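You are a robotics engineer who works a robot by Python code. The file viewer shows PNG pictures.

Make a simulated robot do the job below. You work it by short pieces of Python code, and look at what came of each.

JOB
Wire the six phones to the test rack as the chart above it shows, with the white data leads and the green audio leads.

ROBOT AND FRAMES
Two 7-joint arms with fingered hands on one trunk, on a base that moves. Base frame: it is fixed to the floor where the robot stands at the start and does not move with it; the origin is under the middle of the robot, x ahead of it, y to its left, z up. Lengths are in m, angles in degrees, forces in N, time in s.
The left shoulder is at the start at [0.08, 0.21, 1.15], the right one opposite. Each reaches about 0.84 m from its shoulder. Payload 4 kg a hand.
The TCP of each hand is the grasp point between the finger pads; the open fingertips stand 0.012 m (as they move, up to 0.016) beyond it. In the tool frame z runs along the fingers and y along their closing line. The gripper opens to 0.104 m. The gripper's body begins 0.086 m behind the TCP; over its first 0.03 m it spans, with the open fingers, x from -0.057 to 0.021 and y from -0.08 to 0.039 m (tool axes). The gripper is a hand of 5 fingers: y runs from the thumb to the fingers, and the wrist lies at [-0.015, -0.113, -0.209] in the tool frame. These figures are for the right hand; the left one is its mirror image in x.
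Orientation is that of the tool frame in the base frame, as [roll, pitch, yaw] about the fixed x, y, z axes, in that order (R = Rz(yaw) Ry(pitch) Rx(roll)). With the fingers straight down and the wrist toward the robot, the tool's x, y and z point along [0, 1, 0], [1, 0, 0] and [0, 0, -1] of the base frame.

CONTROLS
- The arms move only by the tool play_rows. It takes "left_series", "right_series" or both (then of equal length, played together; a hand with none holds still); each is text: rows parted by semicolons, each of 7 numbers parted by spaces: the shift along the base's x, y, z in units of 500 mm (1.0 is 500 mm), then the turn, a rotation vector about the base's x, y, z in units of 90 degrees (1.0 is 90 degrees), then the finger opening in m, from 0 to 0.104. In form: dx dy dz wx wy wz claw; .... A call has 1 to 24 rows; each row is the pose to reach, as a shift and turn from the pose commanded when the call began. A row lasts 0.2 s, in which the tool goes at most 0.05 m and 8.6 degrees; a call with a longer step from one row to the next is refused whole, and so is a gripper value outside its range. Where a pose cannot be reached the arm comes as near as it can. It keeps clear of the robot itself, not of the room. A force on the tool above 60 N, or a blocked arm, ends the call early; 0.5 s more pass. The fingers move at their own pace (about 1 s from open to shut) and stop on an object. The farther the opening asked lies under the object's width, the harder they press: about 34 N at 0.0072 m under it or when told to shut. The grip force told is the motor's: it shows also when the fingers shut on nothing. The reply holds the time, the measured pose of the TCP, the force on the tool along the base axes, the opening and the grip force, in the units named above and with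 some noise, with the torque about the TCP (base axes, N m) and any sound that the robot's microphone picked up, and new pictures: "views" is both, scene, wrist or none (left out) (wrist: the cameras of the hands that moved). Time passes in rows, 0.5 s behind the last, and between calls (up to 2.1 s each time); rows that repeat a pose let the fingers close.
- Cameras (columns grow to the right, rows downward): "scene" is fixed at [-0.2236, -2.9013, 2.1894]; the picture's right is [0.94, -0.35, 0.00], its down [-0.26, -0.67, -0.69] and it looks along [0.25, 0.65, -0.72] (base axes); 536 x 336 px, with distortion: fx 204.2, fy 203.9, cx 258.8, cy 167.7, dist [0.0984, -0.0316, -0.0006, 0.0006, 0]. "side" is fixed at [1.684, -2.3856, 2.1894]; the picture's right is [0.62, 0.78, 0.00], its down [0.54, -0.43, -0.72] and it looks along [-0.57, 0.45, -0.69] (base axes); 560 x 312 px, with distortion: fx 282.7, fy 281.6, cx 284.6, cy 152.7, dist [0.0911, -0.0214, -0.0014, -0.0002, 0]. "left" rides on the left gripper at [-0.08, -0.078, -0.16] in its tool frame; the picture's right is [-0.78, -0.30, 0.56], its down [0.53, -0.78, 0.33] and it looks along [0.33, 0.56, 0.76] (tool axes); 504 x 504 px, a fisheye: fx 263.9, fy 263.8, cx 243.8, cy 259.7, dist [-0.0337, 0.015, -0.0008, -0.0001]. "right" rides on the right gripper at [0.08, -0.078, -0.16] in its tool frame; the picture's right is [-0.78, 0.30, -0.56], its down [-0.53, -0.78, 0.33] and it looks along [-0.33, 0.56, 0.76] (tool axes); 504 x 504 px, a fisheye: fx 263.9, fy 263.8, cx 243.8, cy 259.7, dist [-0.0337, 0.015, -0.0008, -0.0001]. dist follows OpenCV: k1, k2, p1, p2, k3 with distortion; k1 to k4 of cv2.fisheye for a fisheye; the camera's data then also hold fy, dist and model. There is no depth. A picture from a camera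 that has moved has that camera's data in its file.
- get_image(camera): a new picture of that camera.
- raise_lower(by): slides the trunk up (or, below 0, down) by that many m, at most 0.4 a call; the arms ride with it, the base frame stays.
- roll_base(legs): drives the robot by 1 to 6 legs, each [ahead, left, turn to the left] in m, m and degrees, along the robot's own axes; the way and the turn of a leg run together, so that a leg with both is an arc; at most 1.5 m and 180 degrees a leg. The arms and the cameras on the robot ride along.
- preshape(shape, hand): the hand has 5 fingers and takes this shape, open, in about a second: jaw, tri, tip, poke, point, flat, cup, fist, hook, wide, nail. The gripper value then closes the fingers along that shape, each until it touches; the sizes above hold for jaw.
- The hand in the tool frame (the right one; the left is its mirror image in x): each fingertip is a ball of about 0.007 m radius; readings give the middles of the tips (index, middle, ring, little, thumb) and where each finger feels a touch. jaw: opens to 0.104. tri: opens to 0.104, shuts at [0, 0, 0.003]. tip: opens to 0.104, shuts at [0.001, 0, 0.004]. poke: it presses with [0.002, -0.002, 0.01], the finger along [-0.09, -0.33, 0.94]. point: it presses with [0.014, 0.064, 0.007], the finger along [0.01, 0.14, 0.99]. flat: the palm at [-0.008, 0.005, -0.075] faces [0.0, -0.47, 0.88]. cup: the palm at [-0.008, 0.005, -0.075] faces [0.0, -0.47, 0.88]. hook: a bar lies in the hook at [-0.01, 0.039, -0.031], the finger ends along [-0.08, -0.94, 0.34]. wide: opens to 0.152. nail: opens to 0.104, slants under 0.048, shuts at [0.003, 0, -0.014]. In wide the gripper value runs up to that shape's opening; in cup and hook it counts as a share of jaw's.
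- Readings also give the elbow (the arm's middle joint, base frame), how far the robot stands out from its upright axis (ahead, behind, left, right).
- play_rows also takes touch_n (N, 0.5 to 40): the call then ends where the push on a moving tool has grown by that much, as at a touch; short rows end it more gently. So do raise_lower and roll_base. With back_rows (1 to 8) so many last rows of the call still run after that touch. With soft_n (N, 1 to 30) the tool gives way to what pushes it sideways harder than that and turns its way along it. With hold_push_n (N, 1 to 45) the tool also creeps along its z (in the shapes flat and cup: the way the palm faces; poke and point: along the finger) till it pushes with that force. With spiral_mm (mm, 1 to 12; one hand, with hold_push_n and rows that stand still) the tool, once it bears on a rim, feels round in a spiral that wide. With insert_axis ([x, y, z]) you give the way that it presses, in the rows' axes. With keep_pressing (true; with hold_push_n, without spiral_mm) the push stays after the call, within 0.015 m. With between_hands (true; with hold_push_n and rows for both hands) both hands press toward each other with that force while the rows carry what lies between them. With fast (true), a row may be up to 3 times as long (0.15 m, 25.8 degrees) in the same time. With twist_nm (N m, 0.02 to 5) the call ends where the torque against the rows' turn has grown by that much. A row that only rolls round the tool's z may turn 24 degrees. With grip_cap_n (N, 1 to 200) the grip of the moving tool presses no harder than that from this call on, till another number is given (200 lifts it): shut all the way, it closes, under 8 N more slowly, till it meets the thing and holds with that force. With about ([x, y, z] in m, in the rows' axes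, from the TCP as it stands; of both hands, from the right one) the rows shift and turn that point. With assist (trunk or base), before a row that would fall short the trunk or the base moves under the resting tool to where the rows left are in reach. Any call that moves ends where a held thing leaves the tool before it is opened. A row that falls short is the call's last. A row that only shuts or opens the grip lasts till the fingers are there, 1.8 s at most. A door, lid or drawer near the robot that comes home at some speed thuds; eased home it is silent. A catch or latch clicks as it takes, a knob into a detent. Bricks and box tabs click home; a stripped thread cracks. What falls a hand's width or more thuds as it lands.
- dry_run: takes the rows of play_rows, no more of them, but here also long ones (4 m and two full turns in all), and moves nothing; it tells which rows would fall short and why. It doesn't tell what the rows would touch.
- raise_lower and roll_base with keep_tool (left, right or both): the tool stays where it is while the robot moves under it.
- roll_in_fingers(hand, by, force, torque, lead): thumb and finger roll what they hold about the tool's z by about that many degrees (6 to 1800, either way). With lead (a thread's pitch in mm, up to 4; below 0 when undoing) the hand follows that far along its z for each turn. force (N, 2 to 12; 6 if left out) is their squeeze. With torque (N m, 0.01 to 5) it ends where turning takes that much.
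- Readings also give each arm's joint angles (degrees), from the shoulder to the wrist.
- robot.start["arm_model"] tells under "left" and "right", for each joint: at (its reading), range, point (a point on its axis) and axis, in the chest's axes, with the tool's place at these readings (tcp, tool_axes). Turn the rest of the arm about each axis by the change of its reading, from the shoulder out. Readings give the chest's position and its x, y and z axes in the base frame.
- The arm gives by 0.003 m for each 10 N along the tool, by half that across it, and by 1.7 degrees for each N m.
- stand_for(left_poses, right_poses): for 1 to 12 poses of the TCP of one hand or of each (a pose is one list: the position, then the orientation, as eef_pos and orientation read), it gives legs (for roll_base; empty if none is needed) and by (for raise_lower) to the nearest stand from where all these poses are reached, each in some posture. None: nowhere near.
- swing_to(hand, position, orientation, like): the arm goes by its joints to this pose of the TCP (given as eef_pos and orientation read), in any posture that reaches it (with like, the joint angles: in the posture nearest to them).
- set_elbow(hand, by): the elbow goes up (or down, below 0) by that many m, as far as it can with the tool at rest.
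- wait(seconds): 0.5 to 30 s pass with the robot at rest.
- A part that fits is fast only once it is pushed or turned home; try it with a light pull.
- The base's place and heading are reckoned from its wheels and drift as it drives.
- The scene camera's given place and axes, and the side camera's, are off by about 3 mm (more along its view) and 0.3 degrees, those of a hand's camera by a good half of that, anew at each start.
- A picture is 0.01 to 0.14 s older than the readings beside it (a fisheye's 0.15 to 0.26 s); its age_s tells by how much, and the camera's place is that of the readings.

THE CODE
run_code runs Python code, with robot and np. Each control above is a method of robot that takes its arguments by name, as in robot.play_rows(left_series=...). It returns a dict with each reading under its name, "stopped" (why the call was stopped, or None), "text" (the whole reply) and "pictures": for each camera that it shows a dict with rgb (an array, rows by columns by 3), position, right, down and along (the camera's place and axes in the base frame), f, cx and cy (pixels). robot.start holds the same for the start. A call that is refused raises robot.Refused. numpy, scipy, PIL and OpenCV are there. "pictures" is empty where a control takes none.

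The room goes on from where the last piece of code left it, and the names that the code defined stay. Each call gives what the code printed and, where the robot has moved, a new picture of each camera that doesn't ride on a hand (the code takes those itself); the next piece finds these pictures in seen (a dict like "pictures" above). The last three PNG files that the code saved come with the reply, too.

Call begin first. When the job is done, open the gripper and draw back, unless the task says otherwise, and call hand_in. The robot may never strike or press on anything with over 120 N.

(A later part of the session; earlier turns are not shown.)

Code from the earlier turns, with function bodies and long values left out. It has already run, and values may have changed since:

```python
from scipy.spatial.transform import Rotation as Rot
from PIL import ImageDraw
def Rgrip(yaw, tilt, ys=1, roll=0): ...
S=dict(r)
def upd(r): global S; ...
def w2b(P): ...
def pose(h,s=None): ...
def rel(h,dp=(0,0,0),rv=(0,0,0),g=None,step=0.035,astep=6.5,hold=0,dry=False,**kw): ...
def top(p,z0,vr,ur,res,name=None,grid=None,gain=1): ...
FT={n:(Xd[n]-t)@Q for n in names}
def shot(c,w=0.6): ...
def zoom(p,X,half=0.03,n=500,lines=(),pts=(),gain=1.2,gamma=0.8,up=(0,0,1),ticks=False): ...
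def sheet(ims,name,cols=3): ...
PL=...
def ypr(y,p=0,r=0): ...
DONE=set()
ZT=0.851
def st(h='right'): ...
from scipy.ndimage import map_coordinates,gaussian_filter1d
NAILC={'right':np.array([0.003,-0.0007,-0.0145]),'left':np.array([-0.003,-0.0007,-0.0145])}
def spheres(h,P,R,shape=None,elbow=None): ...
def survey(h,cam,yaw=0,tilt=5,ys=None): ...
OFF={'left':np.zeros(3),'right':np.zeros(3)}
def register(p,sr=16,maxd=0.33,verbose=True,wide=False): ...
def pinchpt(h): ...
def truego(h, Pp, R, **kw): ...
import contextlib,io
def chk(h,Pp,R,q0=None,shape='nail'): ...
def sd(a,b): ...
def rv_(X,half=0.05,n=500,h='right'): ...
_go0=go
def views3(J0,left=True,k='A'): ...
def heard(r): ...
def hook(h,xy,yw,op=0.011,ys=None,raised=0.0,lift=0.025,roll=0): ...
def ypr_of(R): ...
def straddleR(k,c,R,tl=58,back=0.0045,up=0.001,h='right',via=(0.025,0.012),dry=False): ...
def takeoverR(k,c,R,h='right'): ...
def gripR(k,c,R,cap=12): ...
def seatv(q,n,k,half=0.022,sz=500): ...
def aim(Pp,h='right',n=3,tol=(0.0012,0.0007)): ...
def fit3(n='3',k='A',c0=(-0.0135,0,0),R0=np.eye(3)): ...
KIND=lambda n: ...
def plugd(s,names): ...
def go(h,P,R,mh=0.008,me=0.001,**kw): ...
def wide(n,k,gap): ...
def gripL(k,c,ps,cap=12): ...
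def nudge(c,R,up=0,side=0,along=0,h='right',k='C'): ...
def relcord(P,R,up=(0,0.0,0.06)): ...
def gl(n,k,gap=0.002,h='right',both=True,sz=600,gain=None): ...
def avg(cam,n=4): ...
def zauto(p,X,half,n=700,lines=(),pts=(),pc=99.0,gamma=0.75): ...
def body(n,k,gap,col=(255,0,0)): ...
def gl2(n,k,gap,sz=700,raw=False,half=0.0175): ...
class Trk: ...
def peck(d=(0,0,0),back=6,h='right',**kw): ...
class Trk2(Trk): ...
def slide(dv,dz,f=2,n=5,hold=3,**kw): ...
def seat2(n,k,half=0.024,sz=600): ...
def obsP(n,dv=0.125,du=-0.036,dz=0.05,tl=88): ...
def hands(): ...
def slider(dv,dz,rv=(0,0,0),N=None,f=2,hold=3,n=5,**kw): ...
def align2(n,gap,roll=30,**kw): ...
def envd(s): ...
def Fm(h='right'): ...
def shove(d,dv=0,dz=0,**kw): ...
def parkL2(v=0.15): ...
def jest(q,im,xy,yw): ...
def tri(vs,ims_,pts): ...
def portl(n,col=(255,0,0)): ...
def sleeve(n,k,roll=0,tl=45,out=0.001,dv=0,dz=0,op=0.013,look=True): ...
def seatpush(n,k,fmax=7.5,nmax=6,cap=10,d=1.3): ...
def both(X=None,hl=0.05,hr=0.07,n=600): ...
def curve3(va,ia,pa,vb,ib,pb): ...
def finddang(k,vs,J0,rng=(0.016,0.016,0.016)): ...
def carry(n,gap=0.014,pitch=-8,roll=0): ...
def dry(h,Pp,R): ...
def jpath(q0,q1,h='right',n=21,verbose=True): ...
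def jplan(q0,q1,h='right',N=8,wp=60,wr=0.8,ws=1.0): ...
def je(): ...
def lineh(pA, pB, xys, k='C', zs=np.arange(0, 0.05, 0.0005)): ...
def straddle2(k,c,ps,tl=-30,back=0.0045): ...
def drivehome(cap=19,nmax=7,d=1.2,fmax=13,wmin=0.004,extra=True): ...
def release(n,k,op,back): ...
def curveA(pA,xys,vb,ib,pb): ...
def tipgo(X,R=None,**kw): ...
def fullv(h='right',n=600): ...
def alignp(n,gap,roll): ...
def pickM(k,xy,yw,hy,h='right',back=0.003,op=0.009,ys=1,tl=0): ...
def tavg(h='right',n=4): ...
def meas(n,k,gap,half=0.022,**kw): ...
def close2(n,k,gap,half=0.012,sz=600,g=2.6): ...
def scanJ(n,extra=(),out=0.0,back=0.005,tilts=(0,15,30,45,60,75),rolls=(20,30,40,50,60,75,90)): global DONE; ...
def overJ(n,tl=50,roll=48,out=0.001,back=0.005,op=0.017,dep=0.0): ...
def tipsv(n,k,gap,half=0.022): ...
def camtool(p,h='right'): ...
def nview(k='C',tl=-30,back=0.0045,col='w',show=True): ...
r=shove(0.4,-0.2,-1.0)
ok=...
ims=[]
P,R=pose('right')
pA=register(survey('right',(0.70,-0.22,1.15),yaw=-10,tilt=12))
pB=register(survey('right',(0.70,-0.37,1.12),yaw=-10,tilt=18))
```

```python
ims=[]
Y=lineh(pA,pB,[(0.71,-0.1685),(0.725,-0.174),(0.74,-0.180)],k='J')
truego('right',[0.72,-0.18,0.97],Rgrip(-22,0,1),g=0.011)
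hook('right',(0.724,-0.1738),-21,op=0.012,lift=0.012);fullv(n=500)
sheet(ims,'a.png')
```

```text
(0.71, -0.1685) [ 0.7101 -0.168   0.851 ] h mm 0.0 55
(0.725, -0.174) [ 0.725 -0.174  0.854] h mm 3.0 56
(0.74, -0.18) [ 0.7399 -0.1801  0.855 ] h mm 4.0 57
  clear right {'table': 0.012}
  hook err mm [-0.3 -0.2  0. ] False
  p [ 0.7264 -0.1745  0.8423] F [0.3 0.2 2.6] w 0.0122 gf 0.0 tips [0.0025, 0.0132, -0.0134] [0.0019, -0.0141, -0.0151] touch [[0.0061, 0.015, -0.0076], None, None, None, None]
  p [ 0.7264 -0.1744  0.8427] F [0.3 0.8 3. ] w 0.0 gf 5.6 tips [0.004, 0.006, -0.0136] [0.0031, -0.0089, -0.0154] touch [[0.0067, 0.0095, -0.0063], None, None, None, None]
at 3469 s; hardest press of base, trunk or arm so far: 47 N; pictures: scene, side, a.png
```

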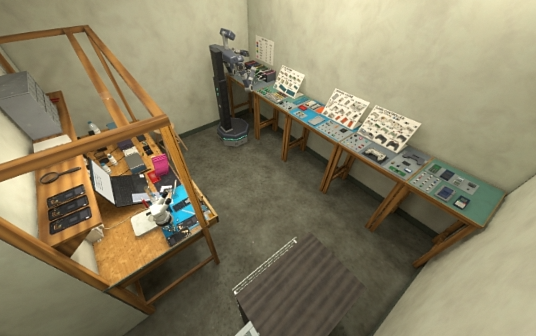

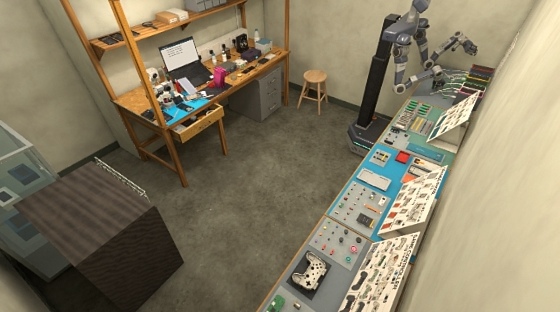

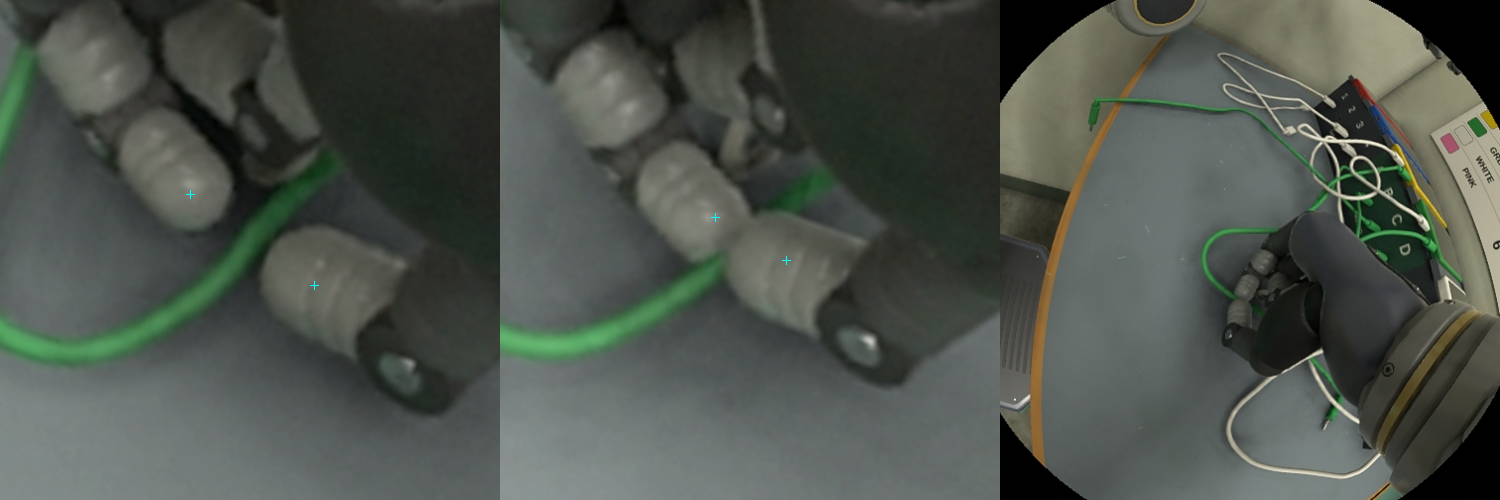

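```python
ims=[]
def pullto(h,Pp,R,fmax=2.0,seg=0.03,step=0.006):
    P1=np.array(Pp)-R@pinchpt(h)-OFF[h];P0,R0=pose(h);rv=Rot.from_matrix(R@R0.T).as_rotvec();n=int(np.ceil(np.linalg.norm(P1-P0)/seg))
    for i in range(n):
        t=(i+1)/n;go(h,P0+(P1-P0)*t,Rot.from_rotvec(rv*t).as_matrix()@R0,step=step,hold=2,me=-0.004,mh=0.004);F=Fm(h);print('  F',F.round(1),end='')
        if np.linalg.norm(F)>fmax: print(' STOP');return False
    print();return True
with contextlib.redirect_stdout(io.StringIO()) as f_out: ok=pullto('right',[0.65,-0.13,ZT+0.022],Rgrip(-25,0,1))
print([l for l in f_out.getvalue().replace('  F','\nF').split('\n') if l.startswith('F')],ok)
q=fullv(n=600);ql=shot('left');ims.append(zoom(ql,[0.77,-0.2,0.87],0.1,600));sheet(ims,'a.png')
```

```text
["F [ 0.5 -0.1  0.2]  clear right {'table': 0.01}", "F [-0.  -0.2 -0.2]  clear right {'table': 0.012}", 'F [ 6.9 -0.   0.6] STOP'] False
at 3475 s; hardest press of base, trunk or arm so far: 47 N; pictures: scene, side, a.png
```

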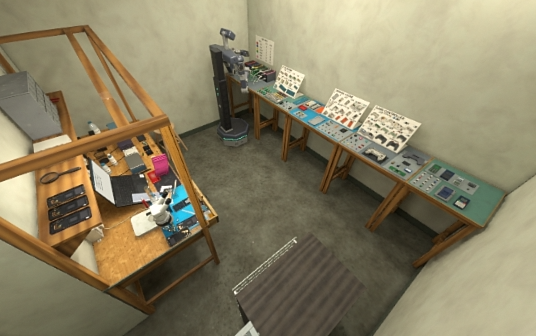

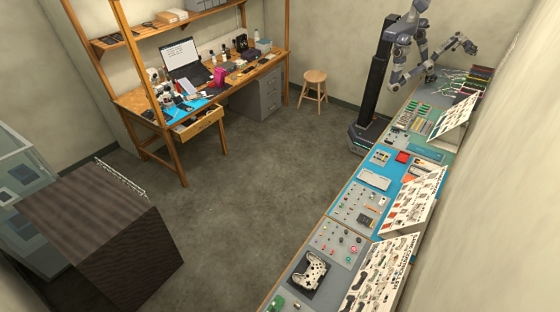

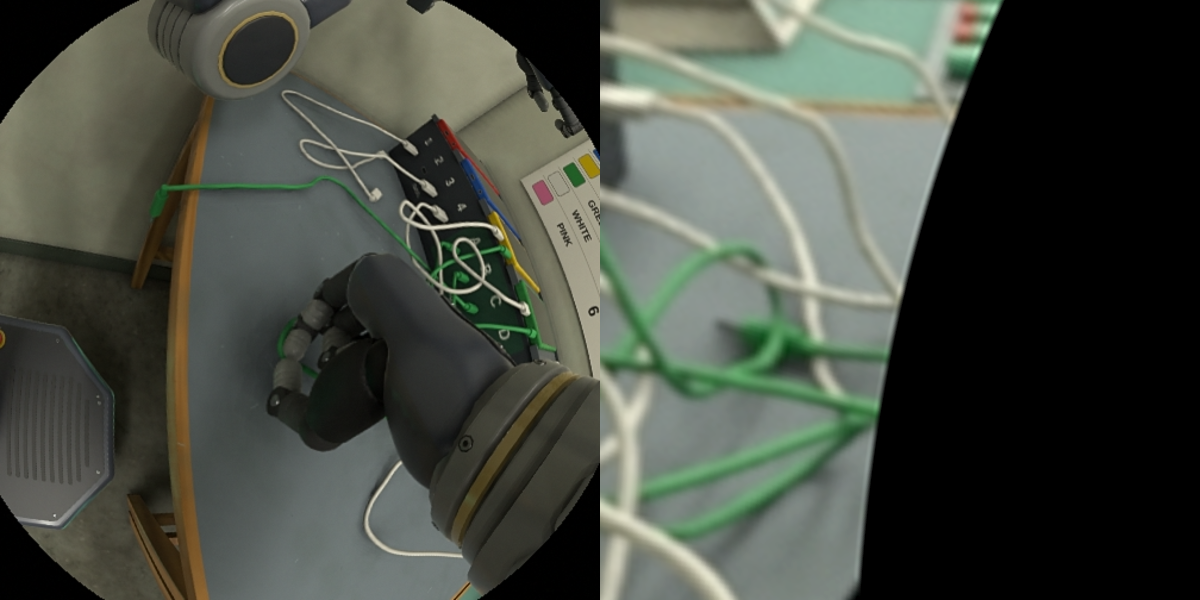

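```python
ims=[]
rel('right',[0.018,0,0],step=0.006,hold=2);st()
ql=avg('left',3);print(ql['ok']);ims.append(zauto(ql,FT['D']+[-0.012,0,0],0.035,600,lines=body('D','J',-PL['J']['l'],(0,255,255))+body('C','J',-PL['J']['l'],(0,255,255))));ims.append(zoom(ql,[0.82,-0.17,0.89],0.1,600));sheet(ims,'a.png')
```

```text
p [ 0.6708 -0.1294  0.8599] F [-0.1  0.1 -0.3] w 0.0 gf 6.1 tips [0.0045, 0.0061, -0.0124] [0.0037, -0.008, -0.015] touch None
True
at 3479 s; hardest press of base, trunk or arm so far: 47 N; pictures: scene, side, a.png
```

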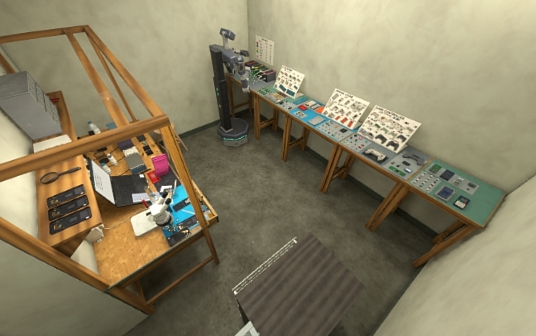

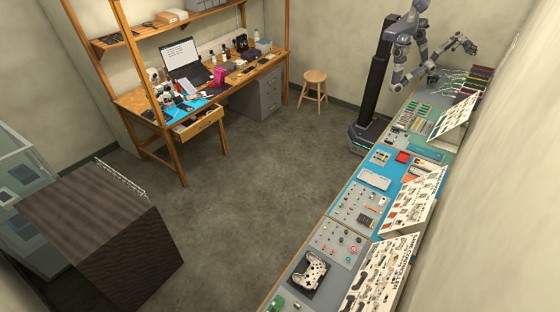

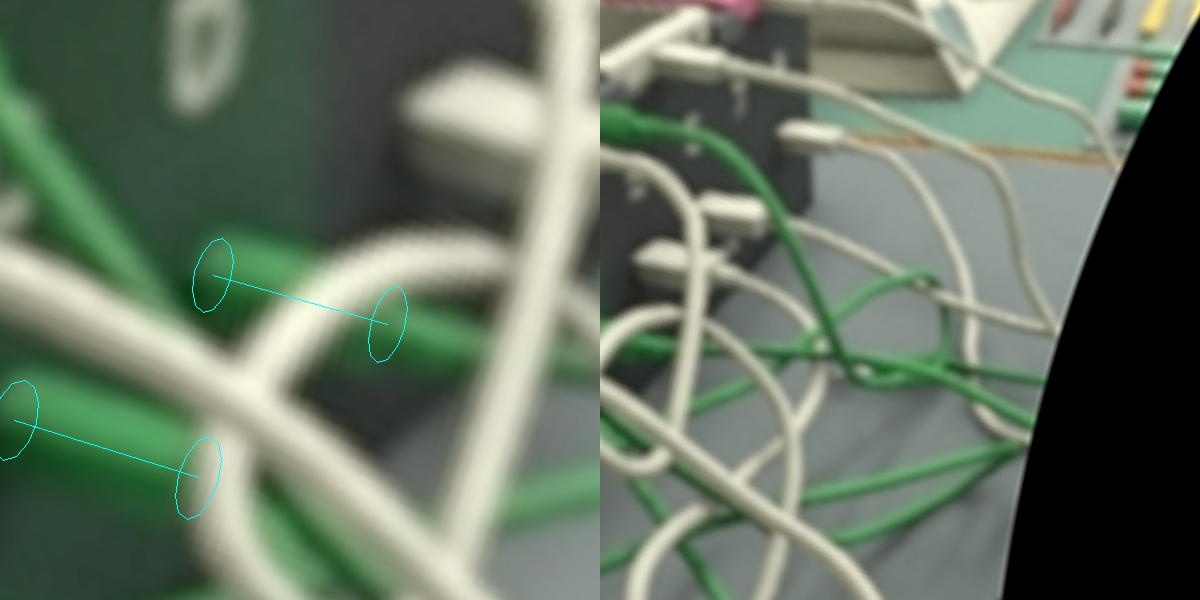

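```python
ims=[]
rel('right',[0,0,-0.009],step=0.004);rel('right',g=0.016,hold=3);rel('right',[0,0,0.05],step=0.012);st()
pA=register(survey('right',(0.68,-0.20,1.12),yaw=-10,tilt=14));top(pA,ZT+0.003,(-0.34,0.0),(0.62,0.92),0.00033,'a.png',0.02,gain=1.2)
pB=register(survey('right',(0.68,-0.33,1.08),yaw=-10,tilt=25));top(pB,ZT+0.003,(-0.34,0.0),(0.62,0.92),0.00033,'b.png',0.02,gain=1.2)
```

```text
p [ 0.6704 -0.1299  0.9029] F [-0.6 -1.1  0.3] w 0.0172 gf 0.1 tips [0.0031, 0.0164, -0.014] [0.0031, -0.016, -0.0154] touch None
reg right 4 0 dTCP mm [ 0.6  0.3 -0.5] drot [ 0.02 -0.02 -0.02] med 0.24
register: too few 0 0
at 3487 s; hardest press of base, trunk or arm so far: 47 N; pictures: scene, side, a.png, b.png
```

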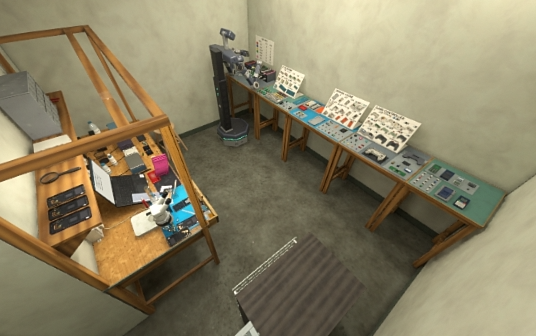

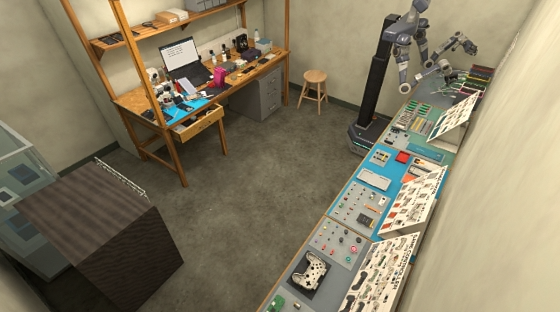

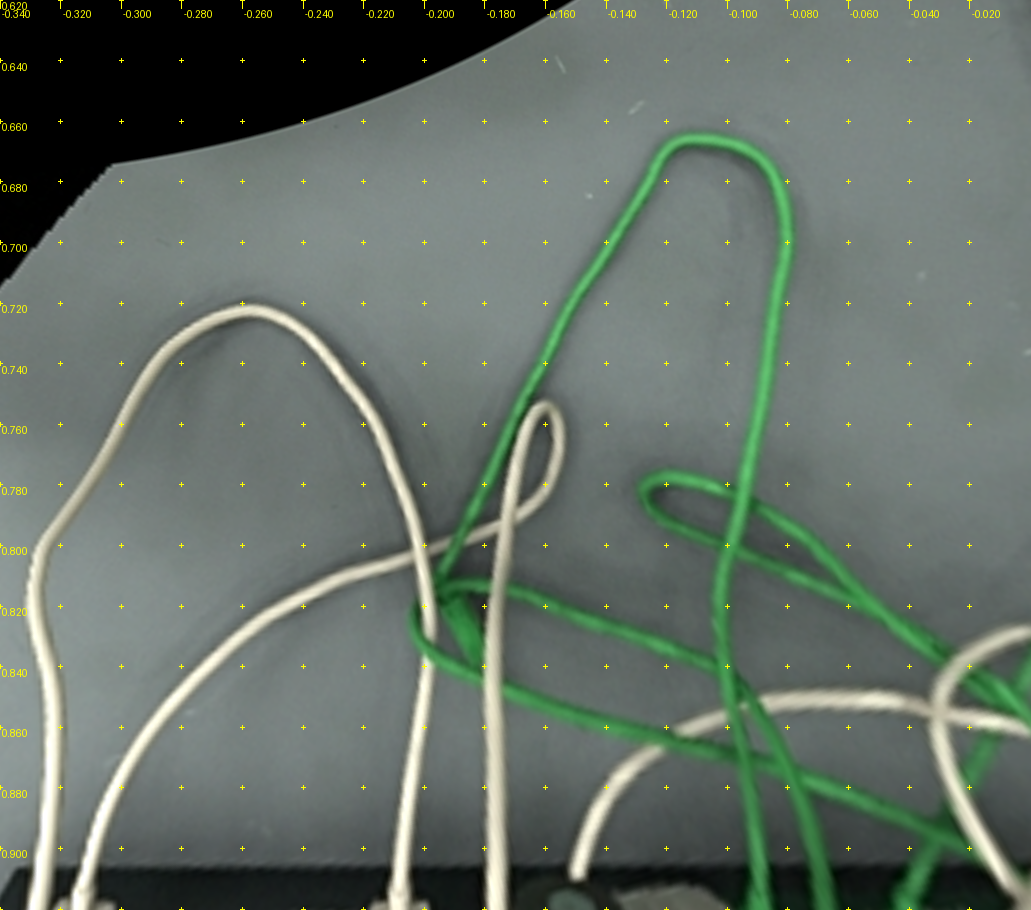

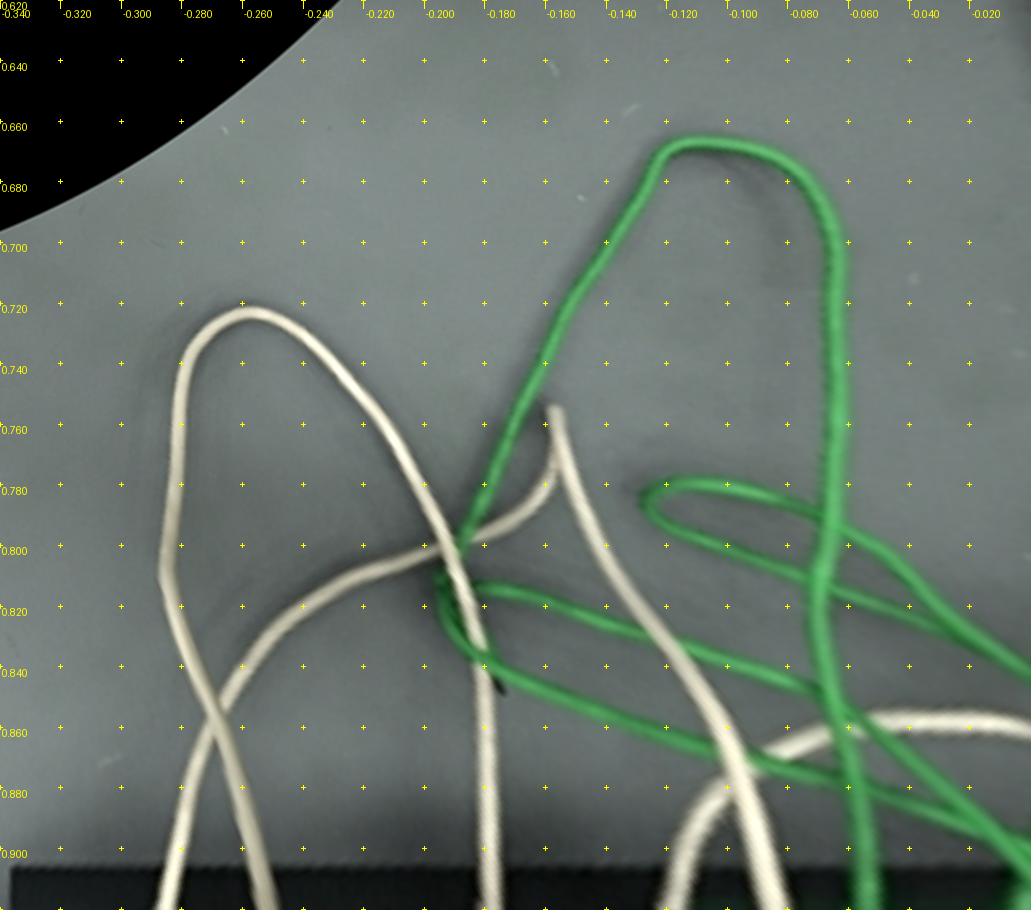

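```python
ims=[]
truego('right',[0.76,-0.40,1.02],Rgrip(0,25,1),g=0.03)
go('left',np.array([0.80,-0.02,1.07]),Rgrip(-10,35,-1));truego('left',[0.715,-0.148,0.98],Rgrip(-28,0,-1),g=0.012);print(S['left_joint angles'],w2b(S['left_elbow']),hands())
hook('left',(0.7185,-0.1505),-29,op=0.012,ys=-1,lift=0.012);fullv('left',500);print(S['left_joint angles'],w2b(S['left_elbow']))
sheet(ims,'a.png')
```

```text
[28.0, 53.7, -57.6, 95.0, 86.8, -102.2, -58.1] [0.6187 0.1374 1.0221] 0.136
  hook err mm [0.1 0.7 0. ] False
  p [ 0.7211 -0.1557  0.8433] F [-0.1 -0.6  2.6] w 0.0126 gf 0.1 tips [-0.0027, 0.0136, -0.0142] [-0.0017, -0.014, -0.0152] touch [[-0.0062, 0.0152, -0.0069], None, None, None, None]
  p [ 0.7218 -0.1551  0.844 ] F [-0.  -0.7  2.7] w 0.0 gf 6.2 tips [-0.0039, 0.0037, -0.013] [-0.002, -0.0084, -0.0147] touch [[-0.0064, 0.0076, -0.0055], None, None, None, None]
[31.9, 41.8, -66.4, 88.0, 75.2, -94.4, -73.2] [0.5745 0.1316 0.9805]
at 3507 s; hardest press of base, trunk or arm so far: 47 N; pictures: scene, side, a.png
```

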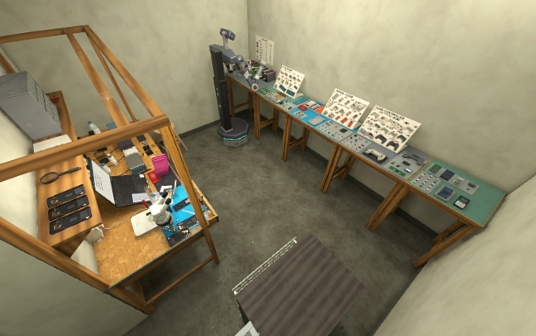

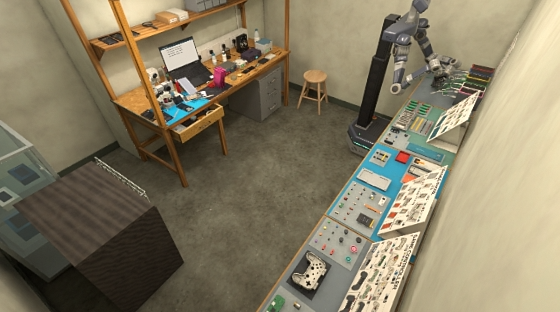

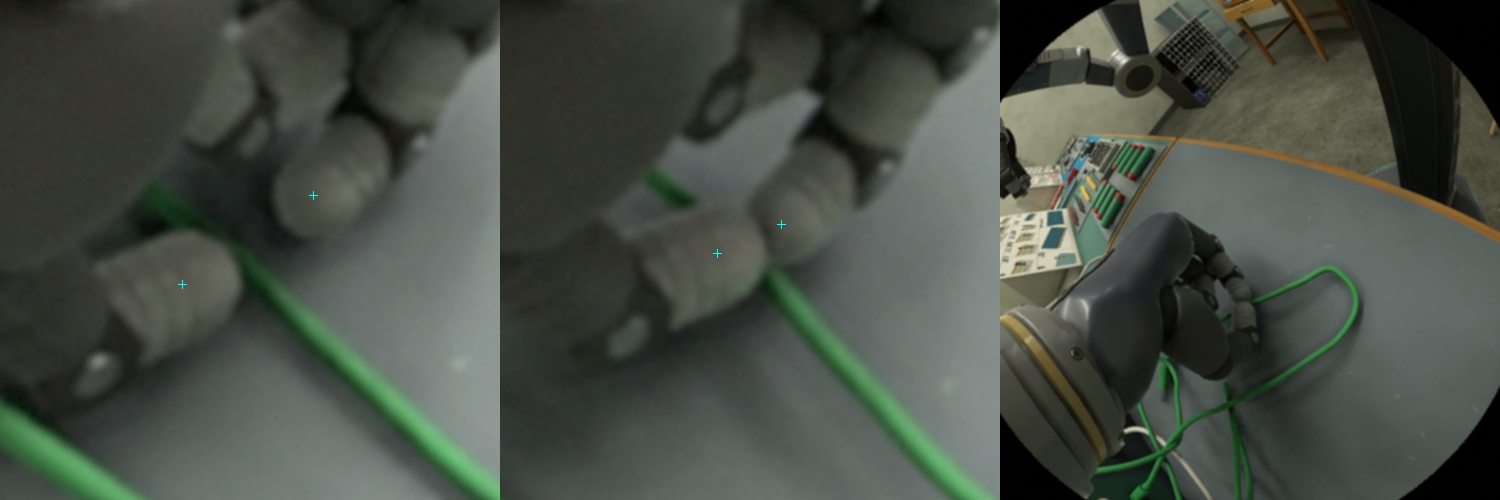

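```python
def pullto(h,Pp,R,fmax=2.0,seg=0.015,step=0.005):
    P1=np.array(Pp)-R@pinchpt(h)-OFF[h];P0,R0=pose(h);rv=Rot.from_matrix(R@R0.T).as_rotvec();n=int(np.ceil(np.linalg.norm(P1-P0)/seg));Fs=[];ok=True
    for i in range(n):
        t=(i+1)/n
        with contextlib.redirect_stdout(io.StringIO()): r=_go0(h,P0+(P1-P0)*t,Rot.from_rotvec(rv*t).as_matrix()@R0,0.004,-0.004,step=step,hold=2,touch_n=fmax+1)
        F=Fm(h);Fs.append(round(float(np.linalg.norm(F)),1))
        if np.linalg.norm(F)>fmax or r['stopped']: ok=False;break
    print('  pull',Fs,'OK' if ok else 'STOP',pose(h)[0].round(3),'elb',w2b(S[h+'_elbow']).round(2));return ok
ims=[]
rv_([0.77,-0.17,0.87],0.1,600)
ok=pullto('left',[0.645,-0.11,ZT+0.024],Rgrip(-29,0,-1))
rv_([0.75,-0.16,0.87],0.1,600);fullv('left',600);sheet(ims,'a.png')
```

```text
pull [0.4, 0.1, 0.3, 0.3, 0.9, 0.4] OK [ 0.649 -0.115  0.862] elb [0.5  0.16 0.95]
at 3516 s; hardest press of base, trunk or arm so far: 47 N; pictures: scene, side, a.png
```

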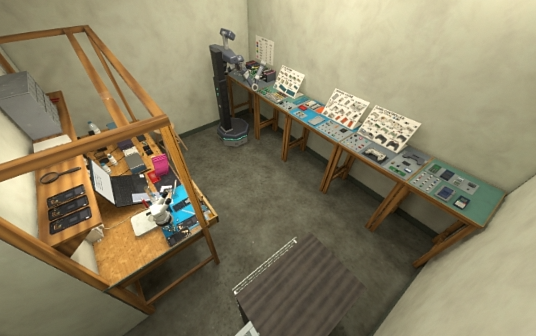

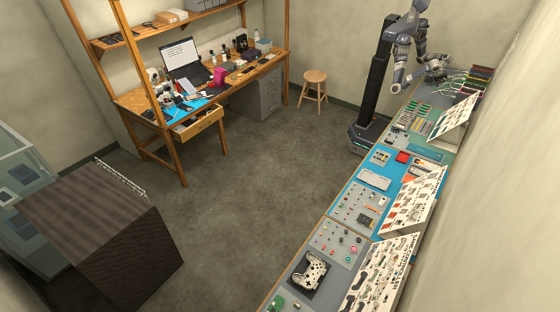

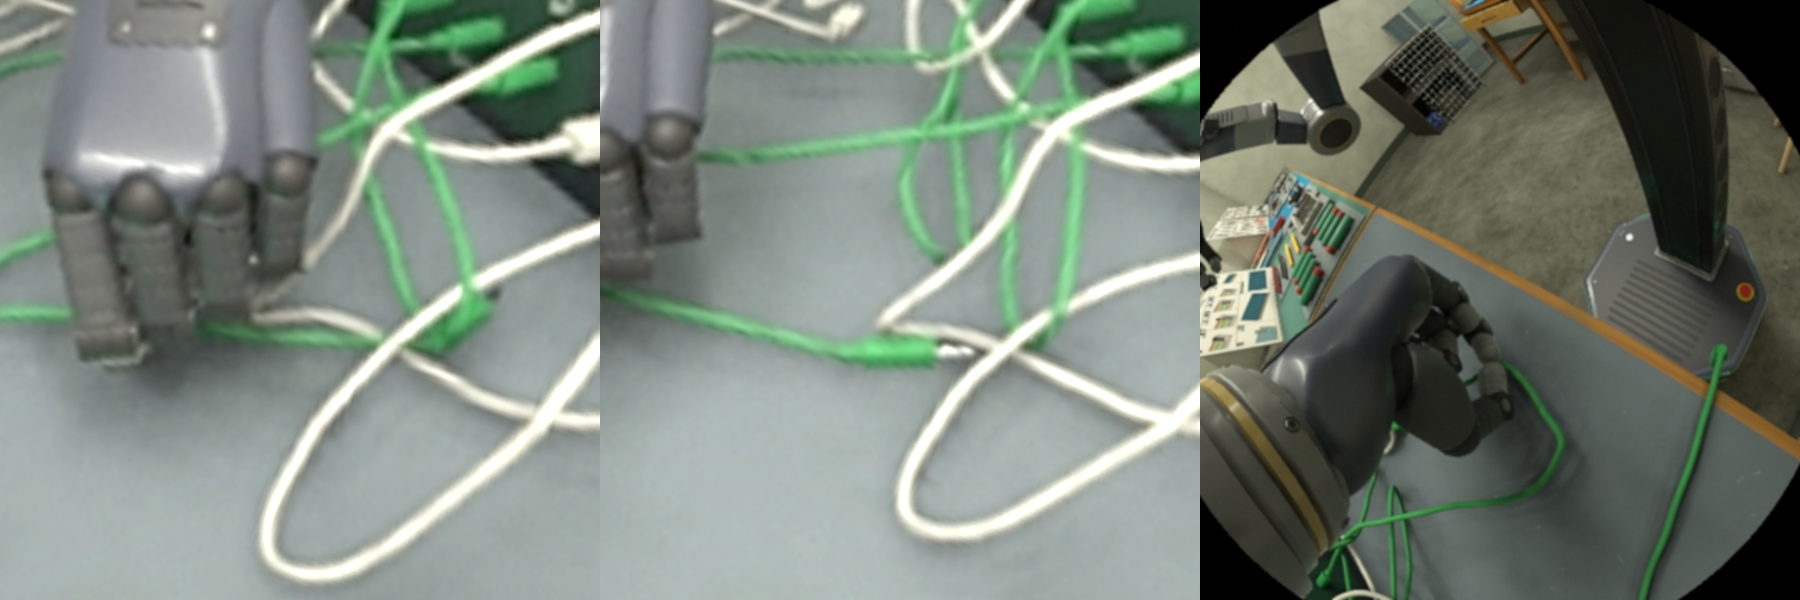

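```python
ims=[]
ok=pullto('left',[0.635,-0.10,0.93],Rgrip(-35,0,-1),seg=0.03)
ok=ok and pullto('left',[0.67,-0.13,1.035],Rgrip(-45,20,-1),seg=0.04)
upd(robot.wait(seconds=1.5))
qr=rv_([0.72,-0.17,0.98],0.1,600);ql=fullv('left',600);print(S['left_joint angles']);sheet(ims,'a.png')
```

```text
pull [0.5, 0.6] OK [ 0.636 -0.107  0.917] elb [0.54 0.2  1.  ]
  pull [0.4, 0.5, 0.2] OK [ 0.674 -0.138  1.025] elb [0.6  0.2  1.04]
[41.5, 58.7, -60.5, 113.4, 99.6, -97.0, -72.1]
at 3529 s; hardest press of base, trunk or arm so far: 47 N; pictures: scene, side, a.png
```

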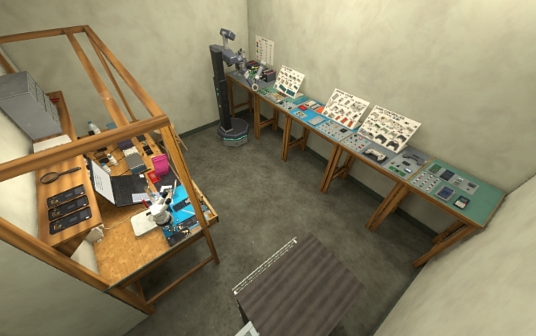

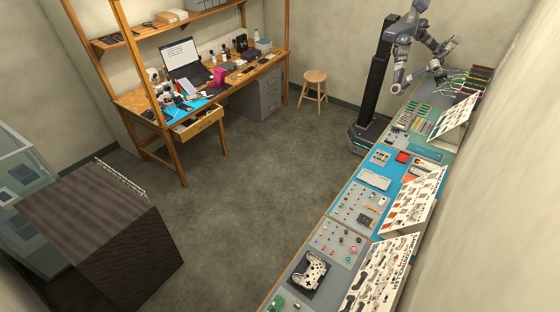

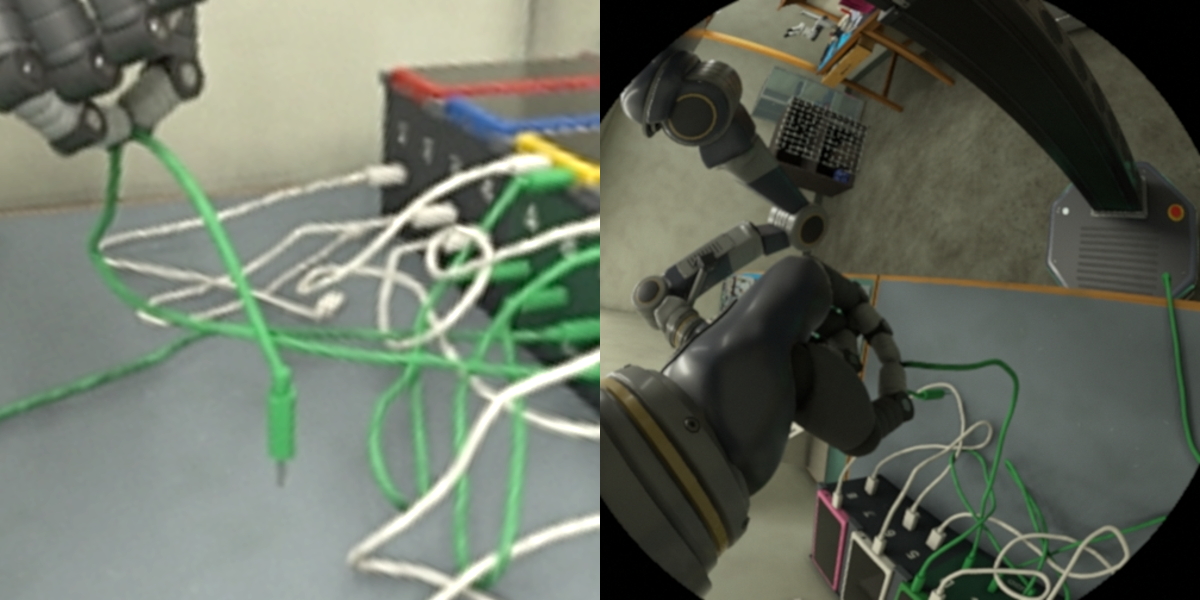

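```python
class _I: pass
il=_I();il.inv=lambda a,b:np.array([a,b])*504/600
cX=tri([qr,ql],[ims[0],il],[(282,425),(331,394)]);print(cX)
sl=spheres('left',*pose('left'),elbow=w2b(S['left_elbow']))
for ps in (-10,-30,-50,-70):
    for tl in (-30,-40):
        s,q=chk('right',cX+[0,0,0.005],Rgrip(ps,tl,1),np.array(S['right_joint angles'],float));print('   ',ps,tl,round(sd(s,sl),3))
```

```text
[ 0.7092 -0.1834  0.9411]
right e 0.0 m 33.8 [ 27.  57. -73.  85.  97. -81. -22.] elb [ 0.61 -0.54  1.04] {}
    -10 -30 0.058
right e 0.0 m 29.7 [ 25.  56. -72.  77. 103. -85. -23.] elb [ 0.62 -0.53  1.03] {}
    -10 -40 0.068
right e 0.0 m 38.3 [ 36.  46. -71.  98.  80. -77.  -3.] elb [ 0.57 -0.55  0.99] {}
    -30 -30 0.059
right e 0.0 m 36.6 [ 35.  45. -69.  91.  88. -78.  -5.] elb [ 0.56 -0.54  0.99] {}
    -30 -40 0.077
right e 0.0 m 36.6 [ 40.  32. -67. 110.  57. -78.  15.] elb [ 0.51 -0.52  0.95] {}
    -50 -30 0.045
right e 0.0 m 36.9 [ 41.  28. -64. 105.  66. -78.  10.] elb [ 0.49 -0.51  0.94] {}
    -50 -40 0.065
right e 0.0 m 27.4 [ 34.  14. -58. 120.  31. -82.  26.] elb [ 0.45 -0.45  0.91] {}
    -70 -30 0.029
right e 0.0 m 29.8 [ 36.   8. -53. 117.  40. -80.  20.] elb [ 0.42 -0.44  0.91] {}
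    -70 -40 0.051
at 3529 s; hardest press of base, trunk or arm so far: 47 N; pictures: none, as the robot has not moved
```

```python
ims=[]
X=cX+[0,0,0.019];vs=views3(X,left=False);c,_=finddang('J',vs,X,(0.008,0.008,0.01));print(c);sheet(ims,'a.png')
```

```text
reg [False, False]
  search [(79.0, 0)]
  dang [ 0.7085 -0.1823  0.9409] psi 6.7 axis [ 0.006  0.004 -1.   ] inl 106 / 136
[ 0.7085 -0.1823  0.9409]
at 3534 s; hardest press of base, trunk or arm so far: 47 N; pictures: scene, side, a.png
```

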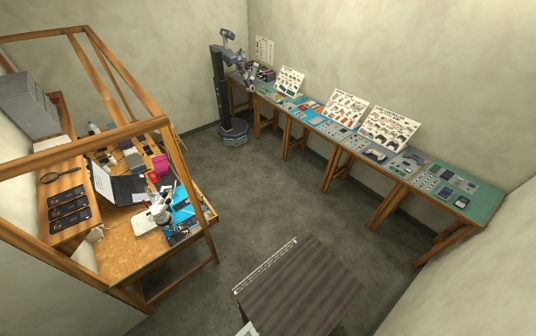

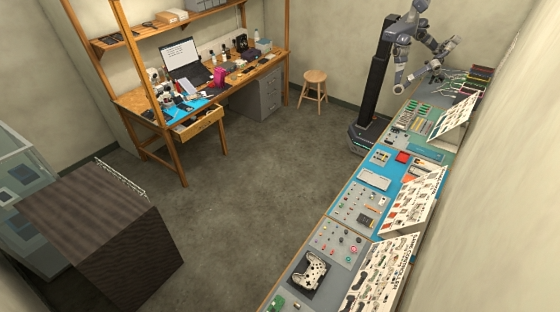

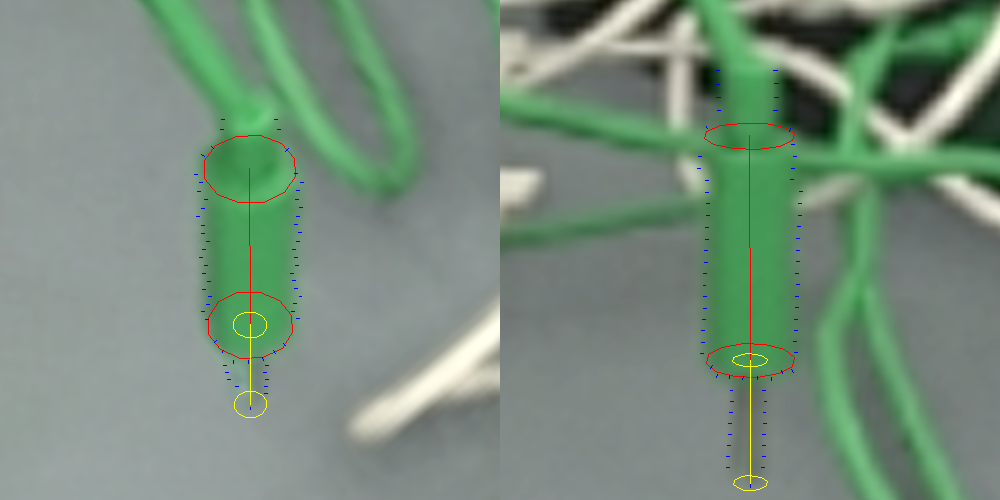

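```python
ims=[]
ps=-35;R_=ypr(ps,90,0)
p=straddle2('J',c,ps,tl=-35,back=0.005);ims=[]
e,im=nview('J',-35,0.005,'g')
rel('right',-R_[:,2]*0.0036,step=0.002,hold=2)
e,im=nview('J',-35,0.005,'g');ql=shot('left');ims.append(zoom(ql,c,0.03,600));sheet(ims,'a.png');st()
```

```text
p [ 0.7075 -0.1835  0.9323] F [-0.1 -0.   0.1] w 0.016 gf 0.2 tips [0.0027, 0.0151, -0.0131] [0.002, -0.0157, -0.0143] touch None
  hands 0.07
  plug 216 115 thumb 346 244 rel -130
  plug 273 115 thumb 349 238 rel -76
  p [ 0.7031 -0.18    0.9323] F [ 0.  -0.  -0.1] w 0.0159 gf 0.0 tips [0.0027, 0.0151, -0.0131] [0.0022, -0.0159, -0.0145] touch None
at 3542 s; hardest press of base, trunk or arm so far: 47 N; pictures: scene, side, a.png
```

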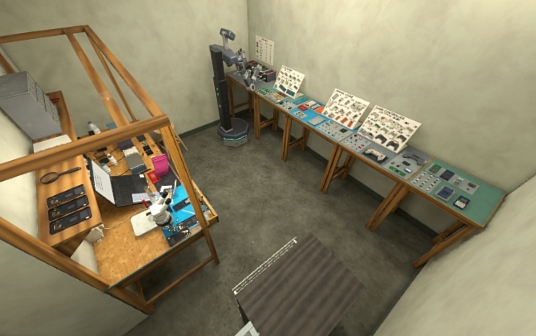

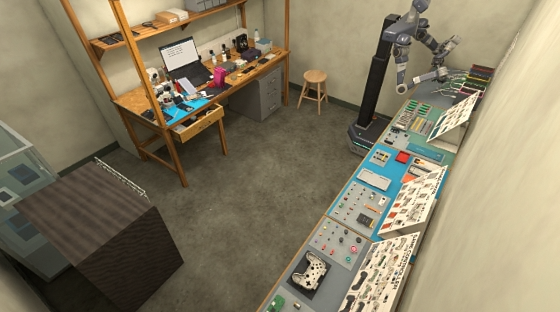

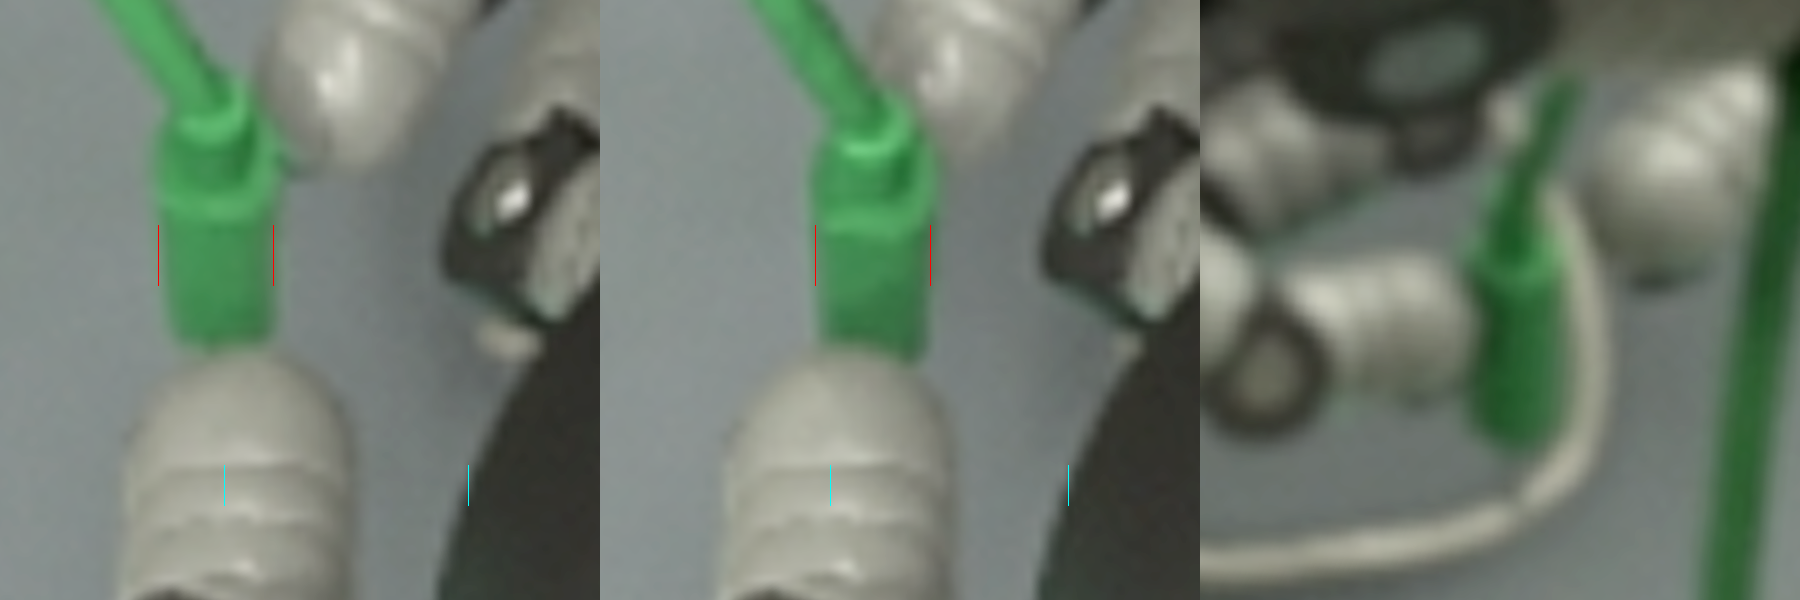

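```python
def nview(k='C',tl=-30,back=0.0045,col='w',show=True):
    p=shot('right',0.6);P,Rt=camtool(p);Q=Rt@Rgrip(0,tl,1).T;R=Q@ypr(0,90,0);X=P+Rt@NAILC['right']+R[:,0]*back
    a=np.array(zoom(p,X,0.022,600,gain=1.0,gamma=1,up=Q[:,2])).astype(float)
    ch=a.mean(2) if col=='w' else a[...,1]-(a[...,0]+a[...,2])/2
    pr=gaussian_filter1d(ch[235:275].mean(0),3);g=np.gradient(pr);xs=np.arange(200,400);w0=(100,118) if k=='C' else (115,135)
    s,xp,wp=max((g[x-w//2]-g[x+w//2],x,w) for x in xs for w in range(w0[0],w0[1],2))
    im=zoom(p,X,0.022,600,gain=1.15,up=Q[:,2]);d=ImageDraw.Draw(im)
    for x in (xp-wp/2,xp+wp/2): d.line([(x,225),(x,285)],fill=(255,0,0))
    if show: ims.append(im)
    print('  plug x',xp,wp);return xp,im
def depthloop(k,ps,tl,back,col,target,tol=5,n=7):
    R=ypr(ps,90,0)
    for i in range(n):
        x,im=nview(k,tl,back,col,show=False)
        if abs(x-target)<=tol or i==n-1: break
        rel('right',R[:,2]*(x-target)*0.0733e-3*(0.65 if abs(x-target)<25 else 0.85),hold=2,step=0.002)
    ims.append(im);return abs(x-target)<=tol
ims=[]
ok=depthloop('J',ps,-35,0.005,'g',290)
if ok:
    gripL('J',c,ps,7);T=tavg(n=2);nview('J',-35,0.005,'g');ql=shot('left');ims.append(zoom(ql,c,0.03,600))
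sheet(ims,'a.png')
```

```text
plug x 273 115
  plug x 274 115
  plug x 293 115
  p [ 0.7023 -0.1791  0.9323] F [ 0.  -0.  -0.1] w 0.0054 gf 4.9 tips [0.0035, 0.0077, -0.0135] [0.002, -0.0119, -0.0159] touch [[0.0031, 0.0023, -0.0121], None, None, None, [0.0027, -0.0057, -0.0132]]
  p [ 0.7023 -0.1791  0.9323] F [-0.2  0.1  0.1] w 0.0039 gf 7.0 tips [0.0047, 0.0077, -0.0127] [0.003, -0.0113, -0.0152] touch [[0.0042, 0.0027, -0.0107], None, None, None, [0.0021, -0.0063, -0.0122]]
  in tool [ 1.6 -1.3 -9.4]
  contacts mm [[4.1, 3.0, -11.0], [2.8, -5.6, -12.0]] w 3.9 gf 6.4
  plug x 250 127
at 3551 s; hardest press of base, trunk or arm so far: 47 N; pictures: scene, side, a.png
```

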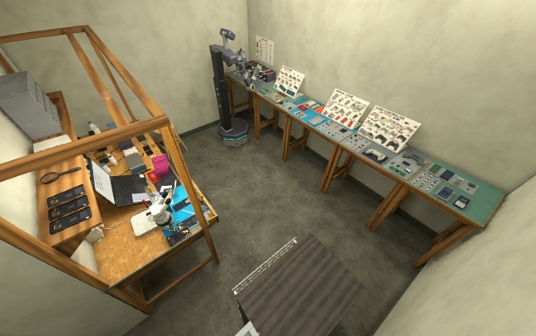

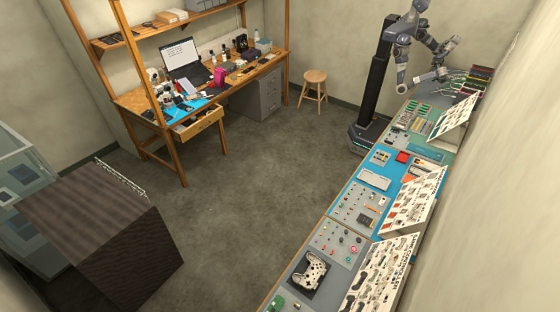

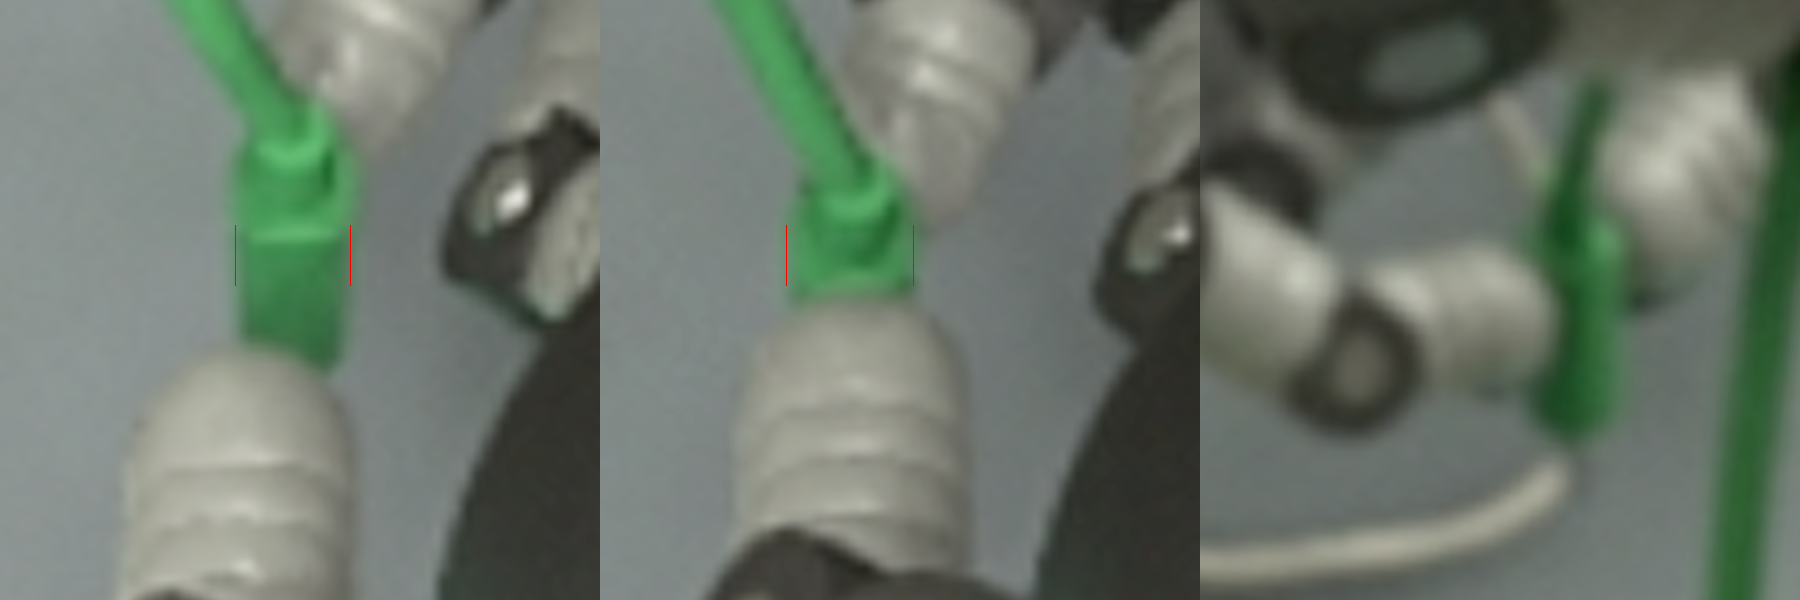

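```python
ims=[]
rel('right',g=0.015,hold=6)
ok=depthloop('J',ps,-35,0.005,'g',312)
if ok:
    rel('right',g=0,hold=4,grip_cap_n=5);st();nview('J',-35,0.005,'g');rel('right',hold=3,grip_cap_n=7);T=tavg(n=3);nview('J',-35,0.005,'g')
sheet(ims,'a.png')
```

```text
plug x 292 117
  plug x 310 115
  p [ 0.7019 -0.1781  0.9309] F [ 0.  0. -0.] w 0.0044 gf 5.3 tips [0.0039, 0.0081, -0.0126] [0.0041, -0.0118, -0.0159] touch [[0.0028, 0.0021, -0.0129], None, None, None, [0.0025, -0.0066, -0.0138]]
  plug x 288 125
  contacts mm [[1.8, 3.1, -10.8], [1.7, -6.0, -12.1]] w 3.5 gf 7.0
  plug x 287 127
at 3560 s; hardest press of base, trunk or arm so far: 47 N; pictures: scene, side, a.png
```

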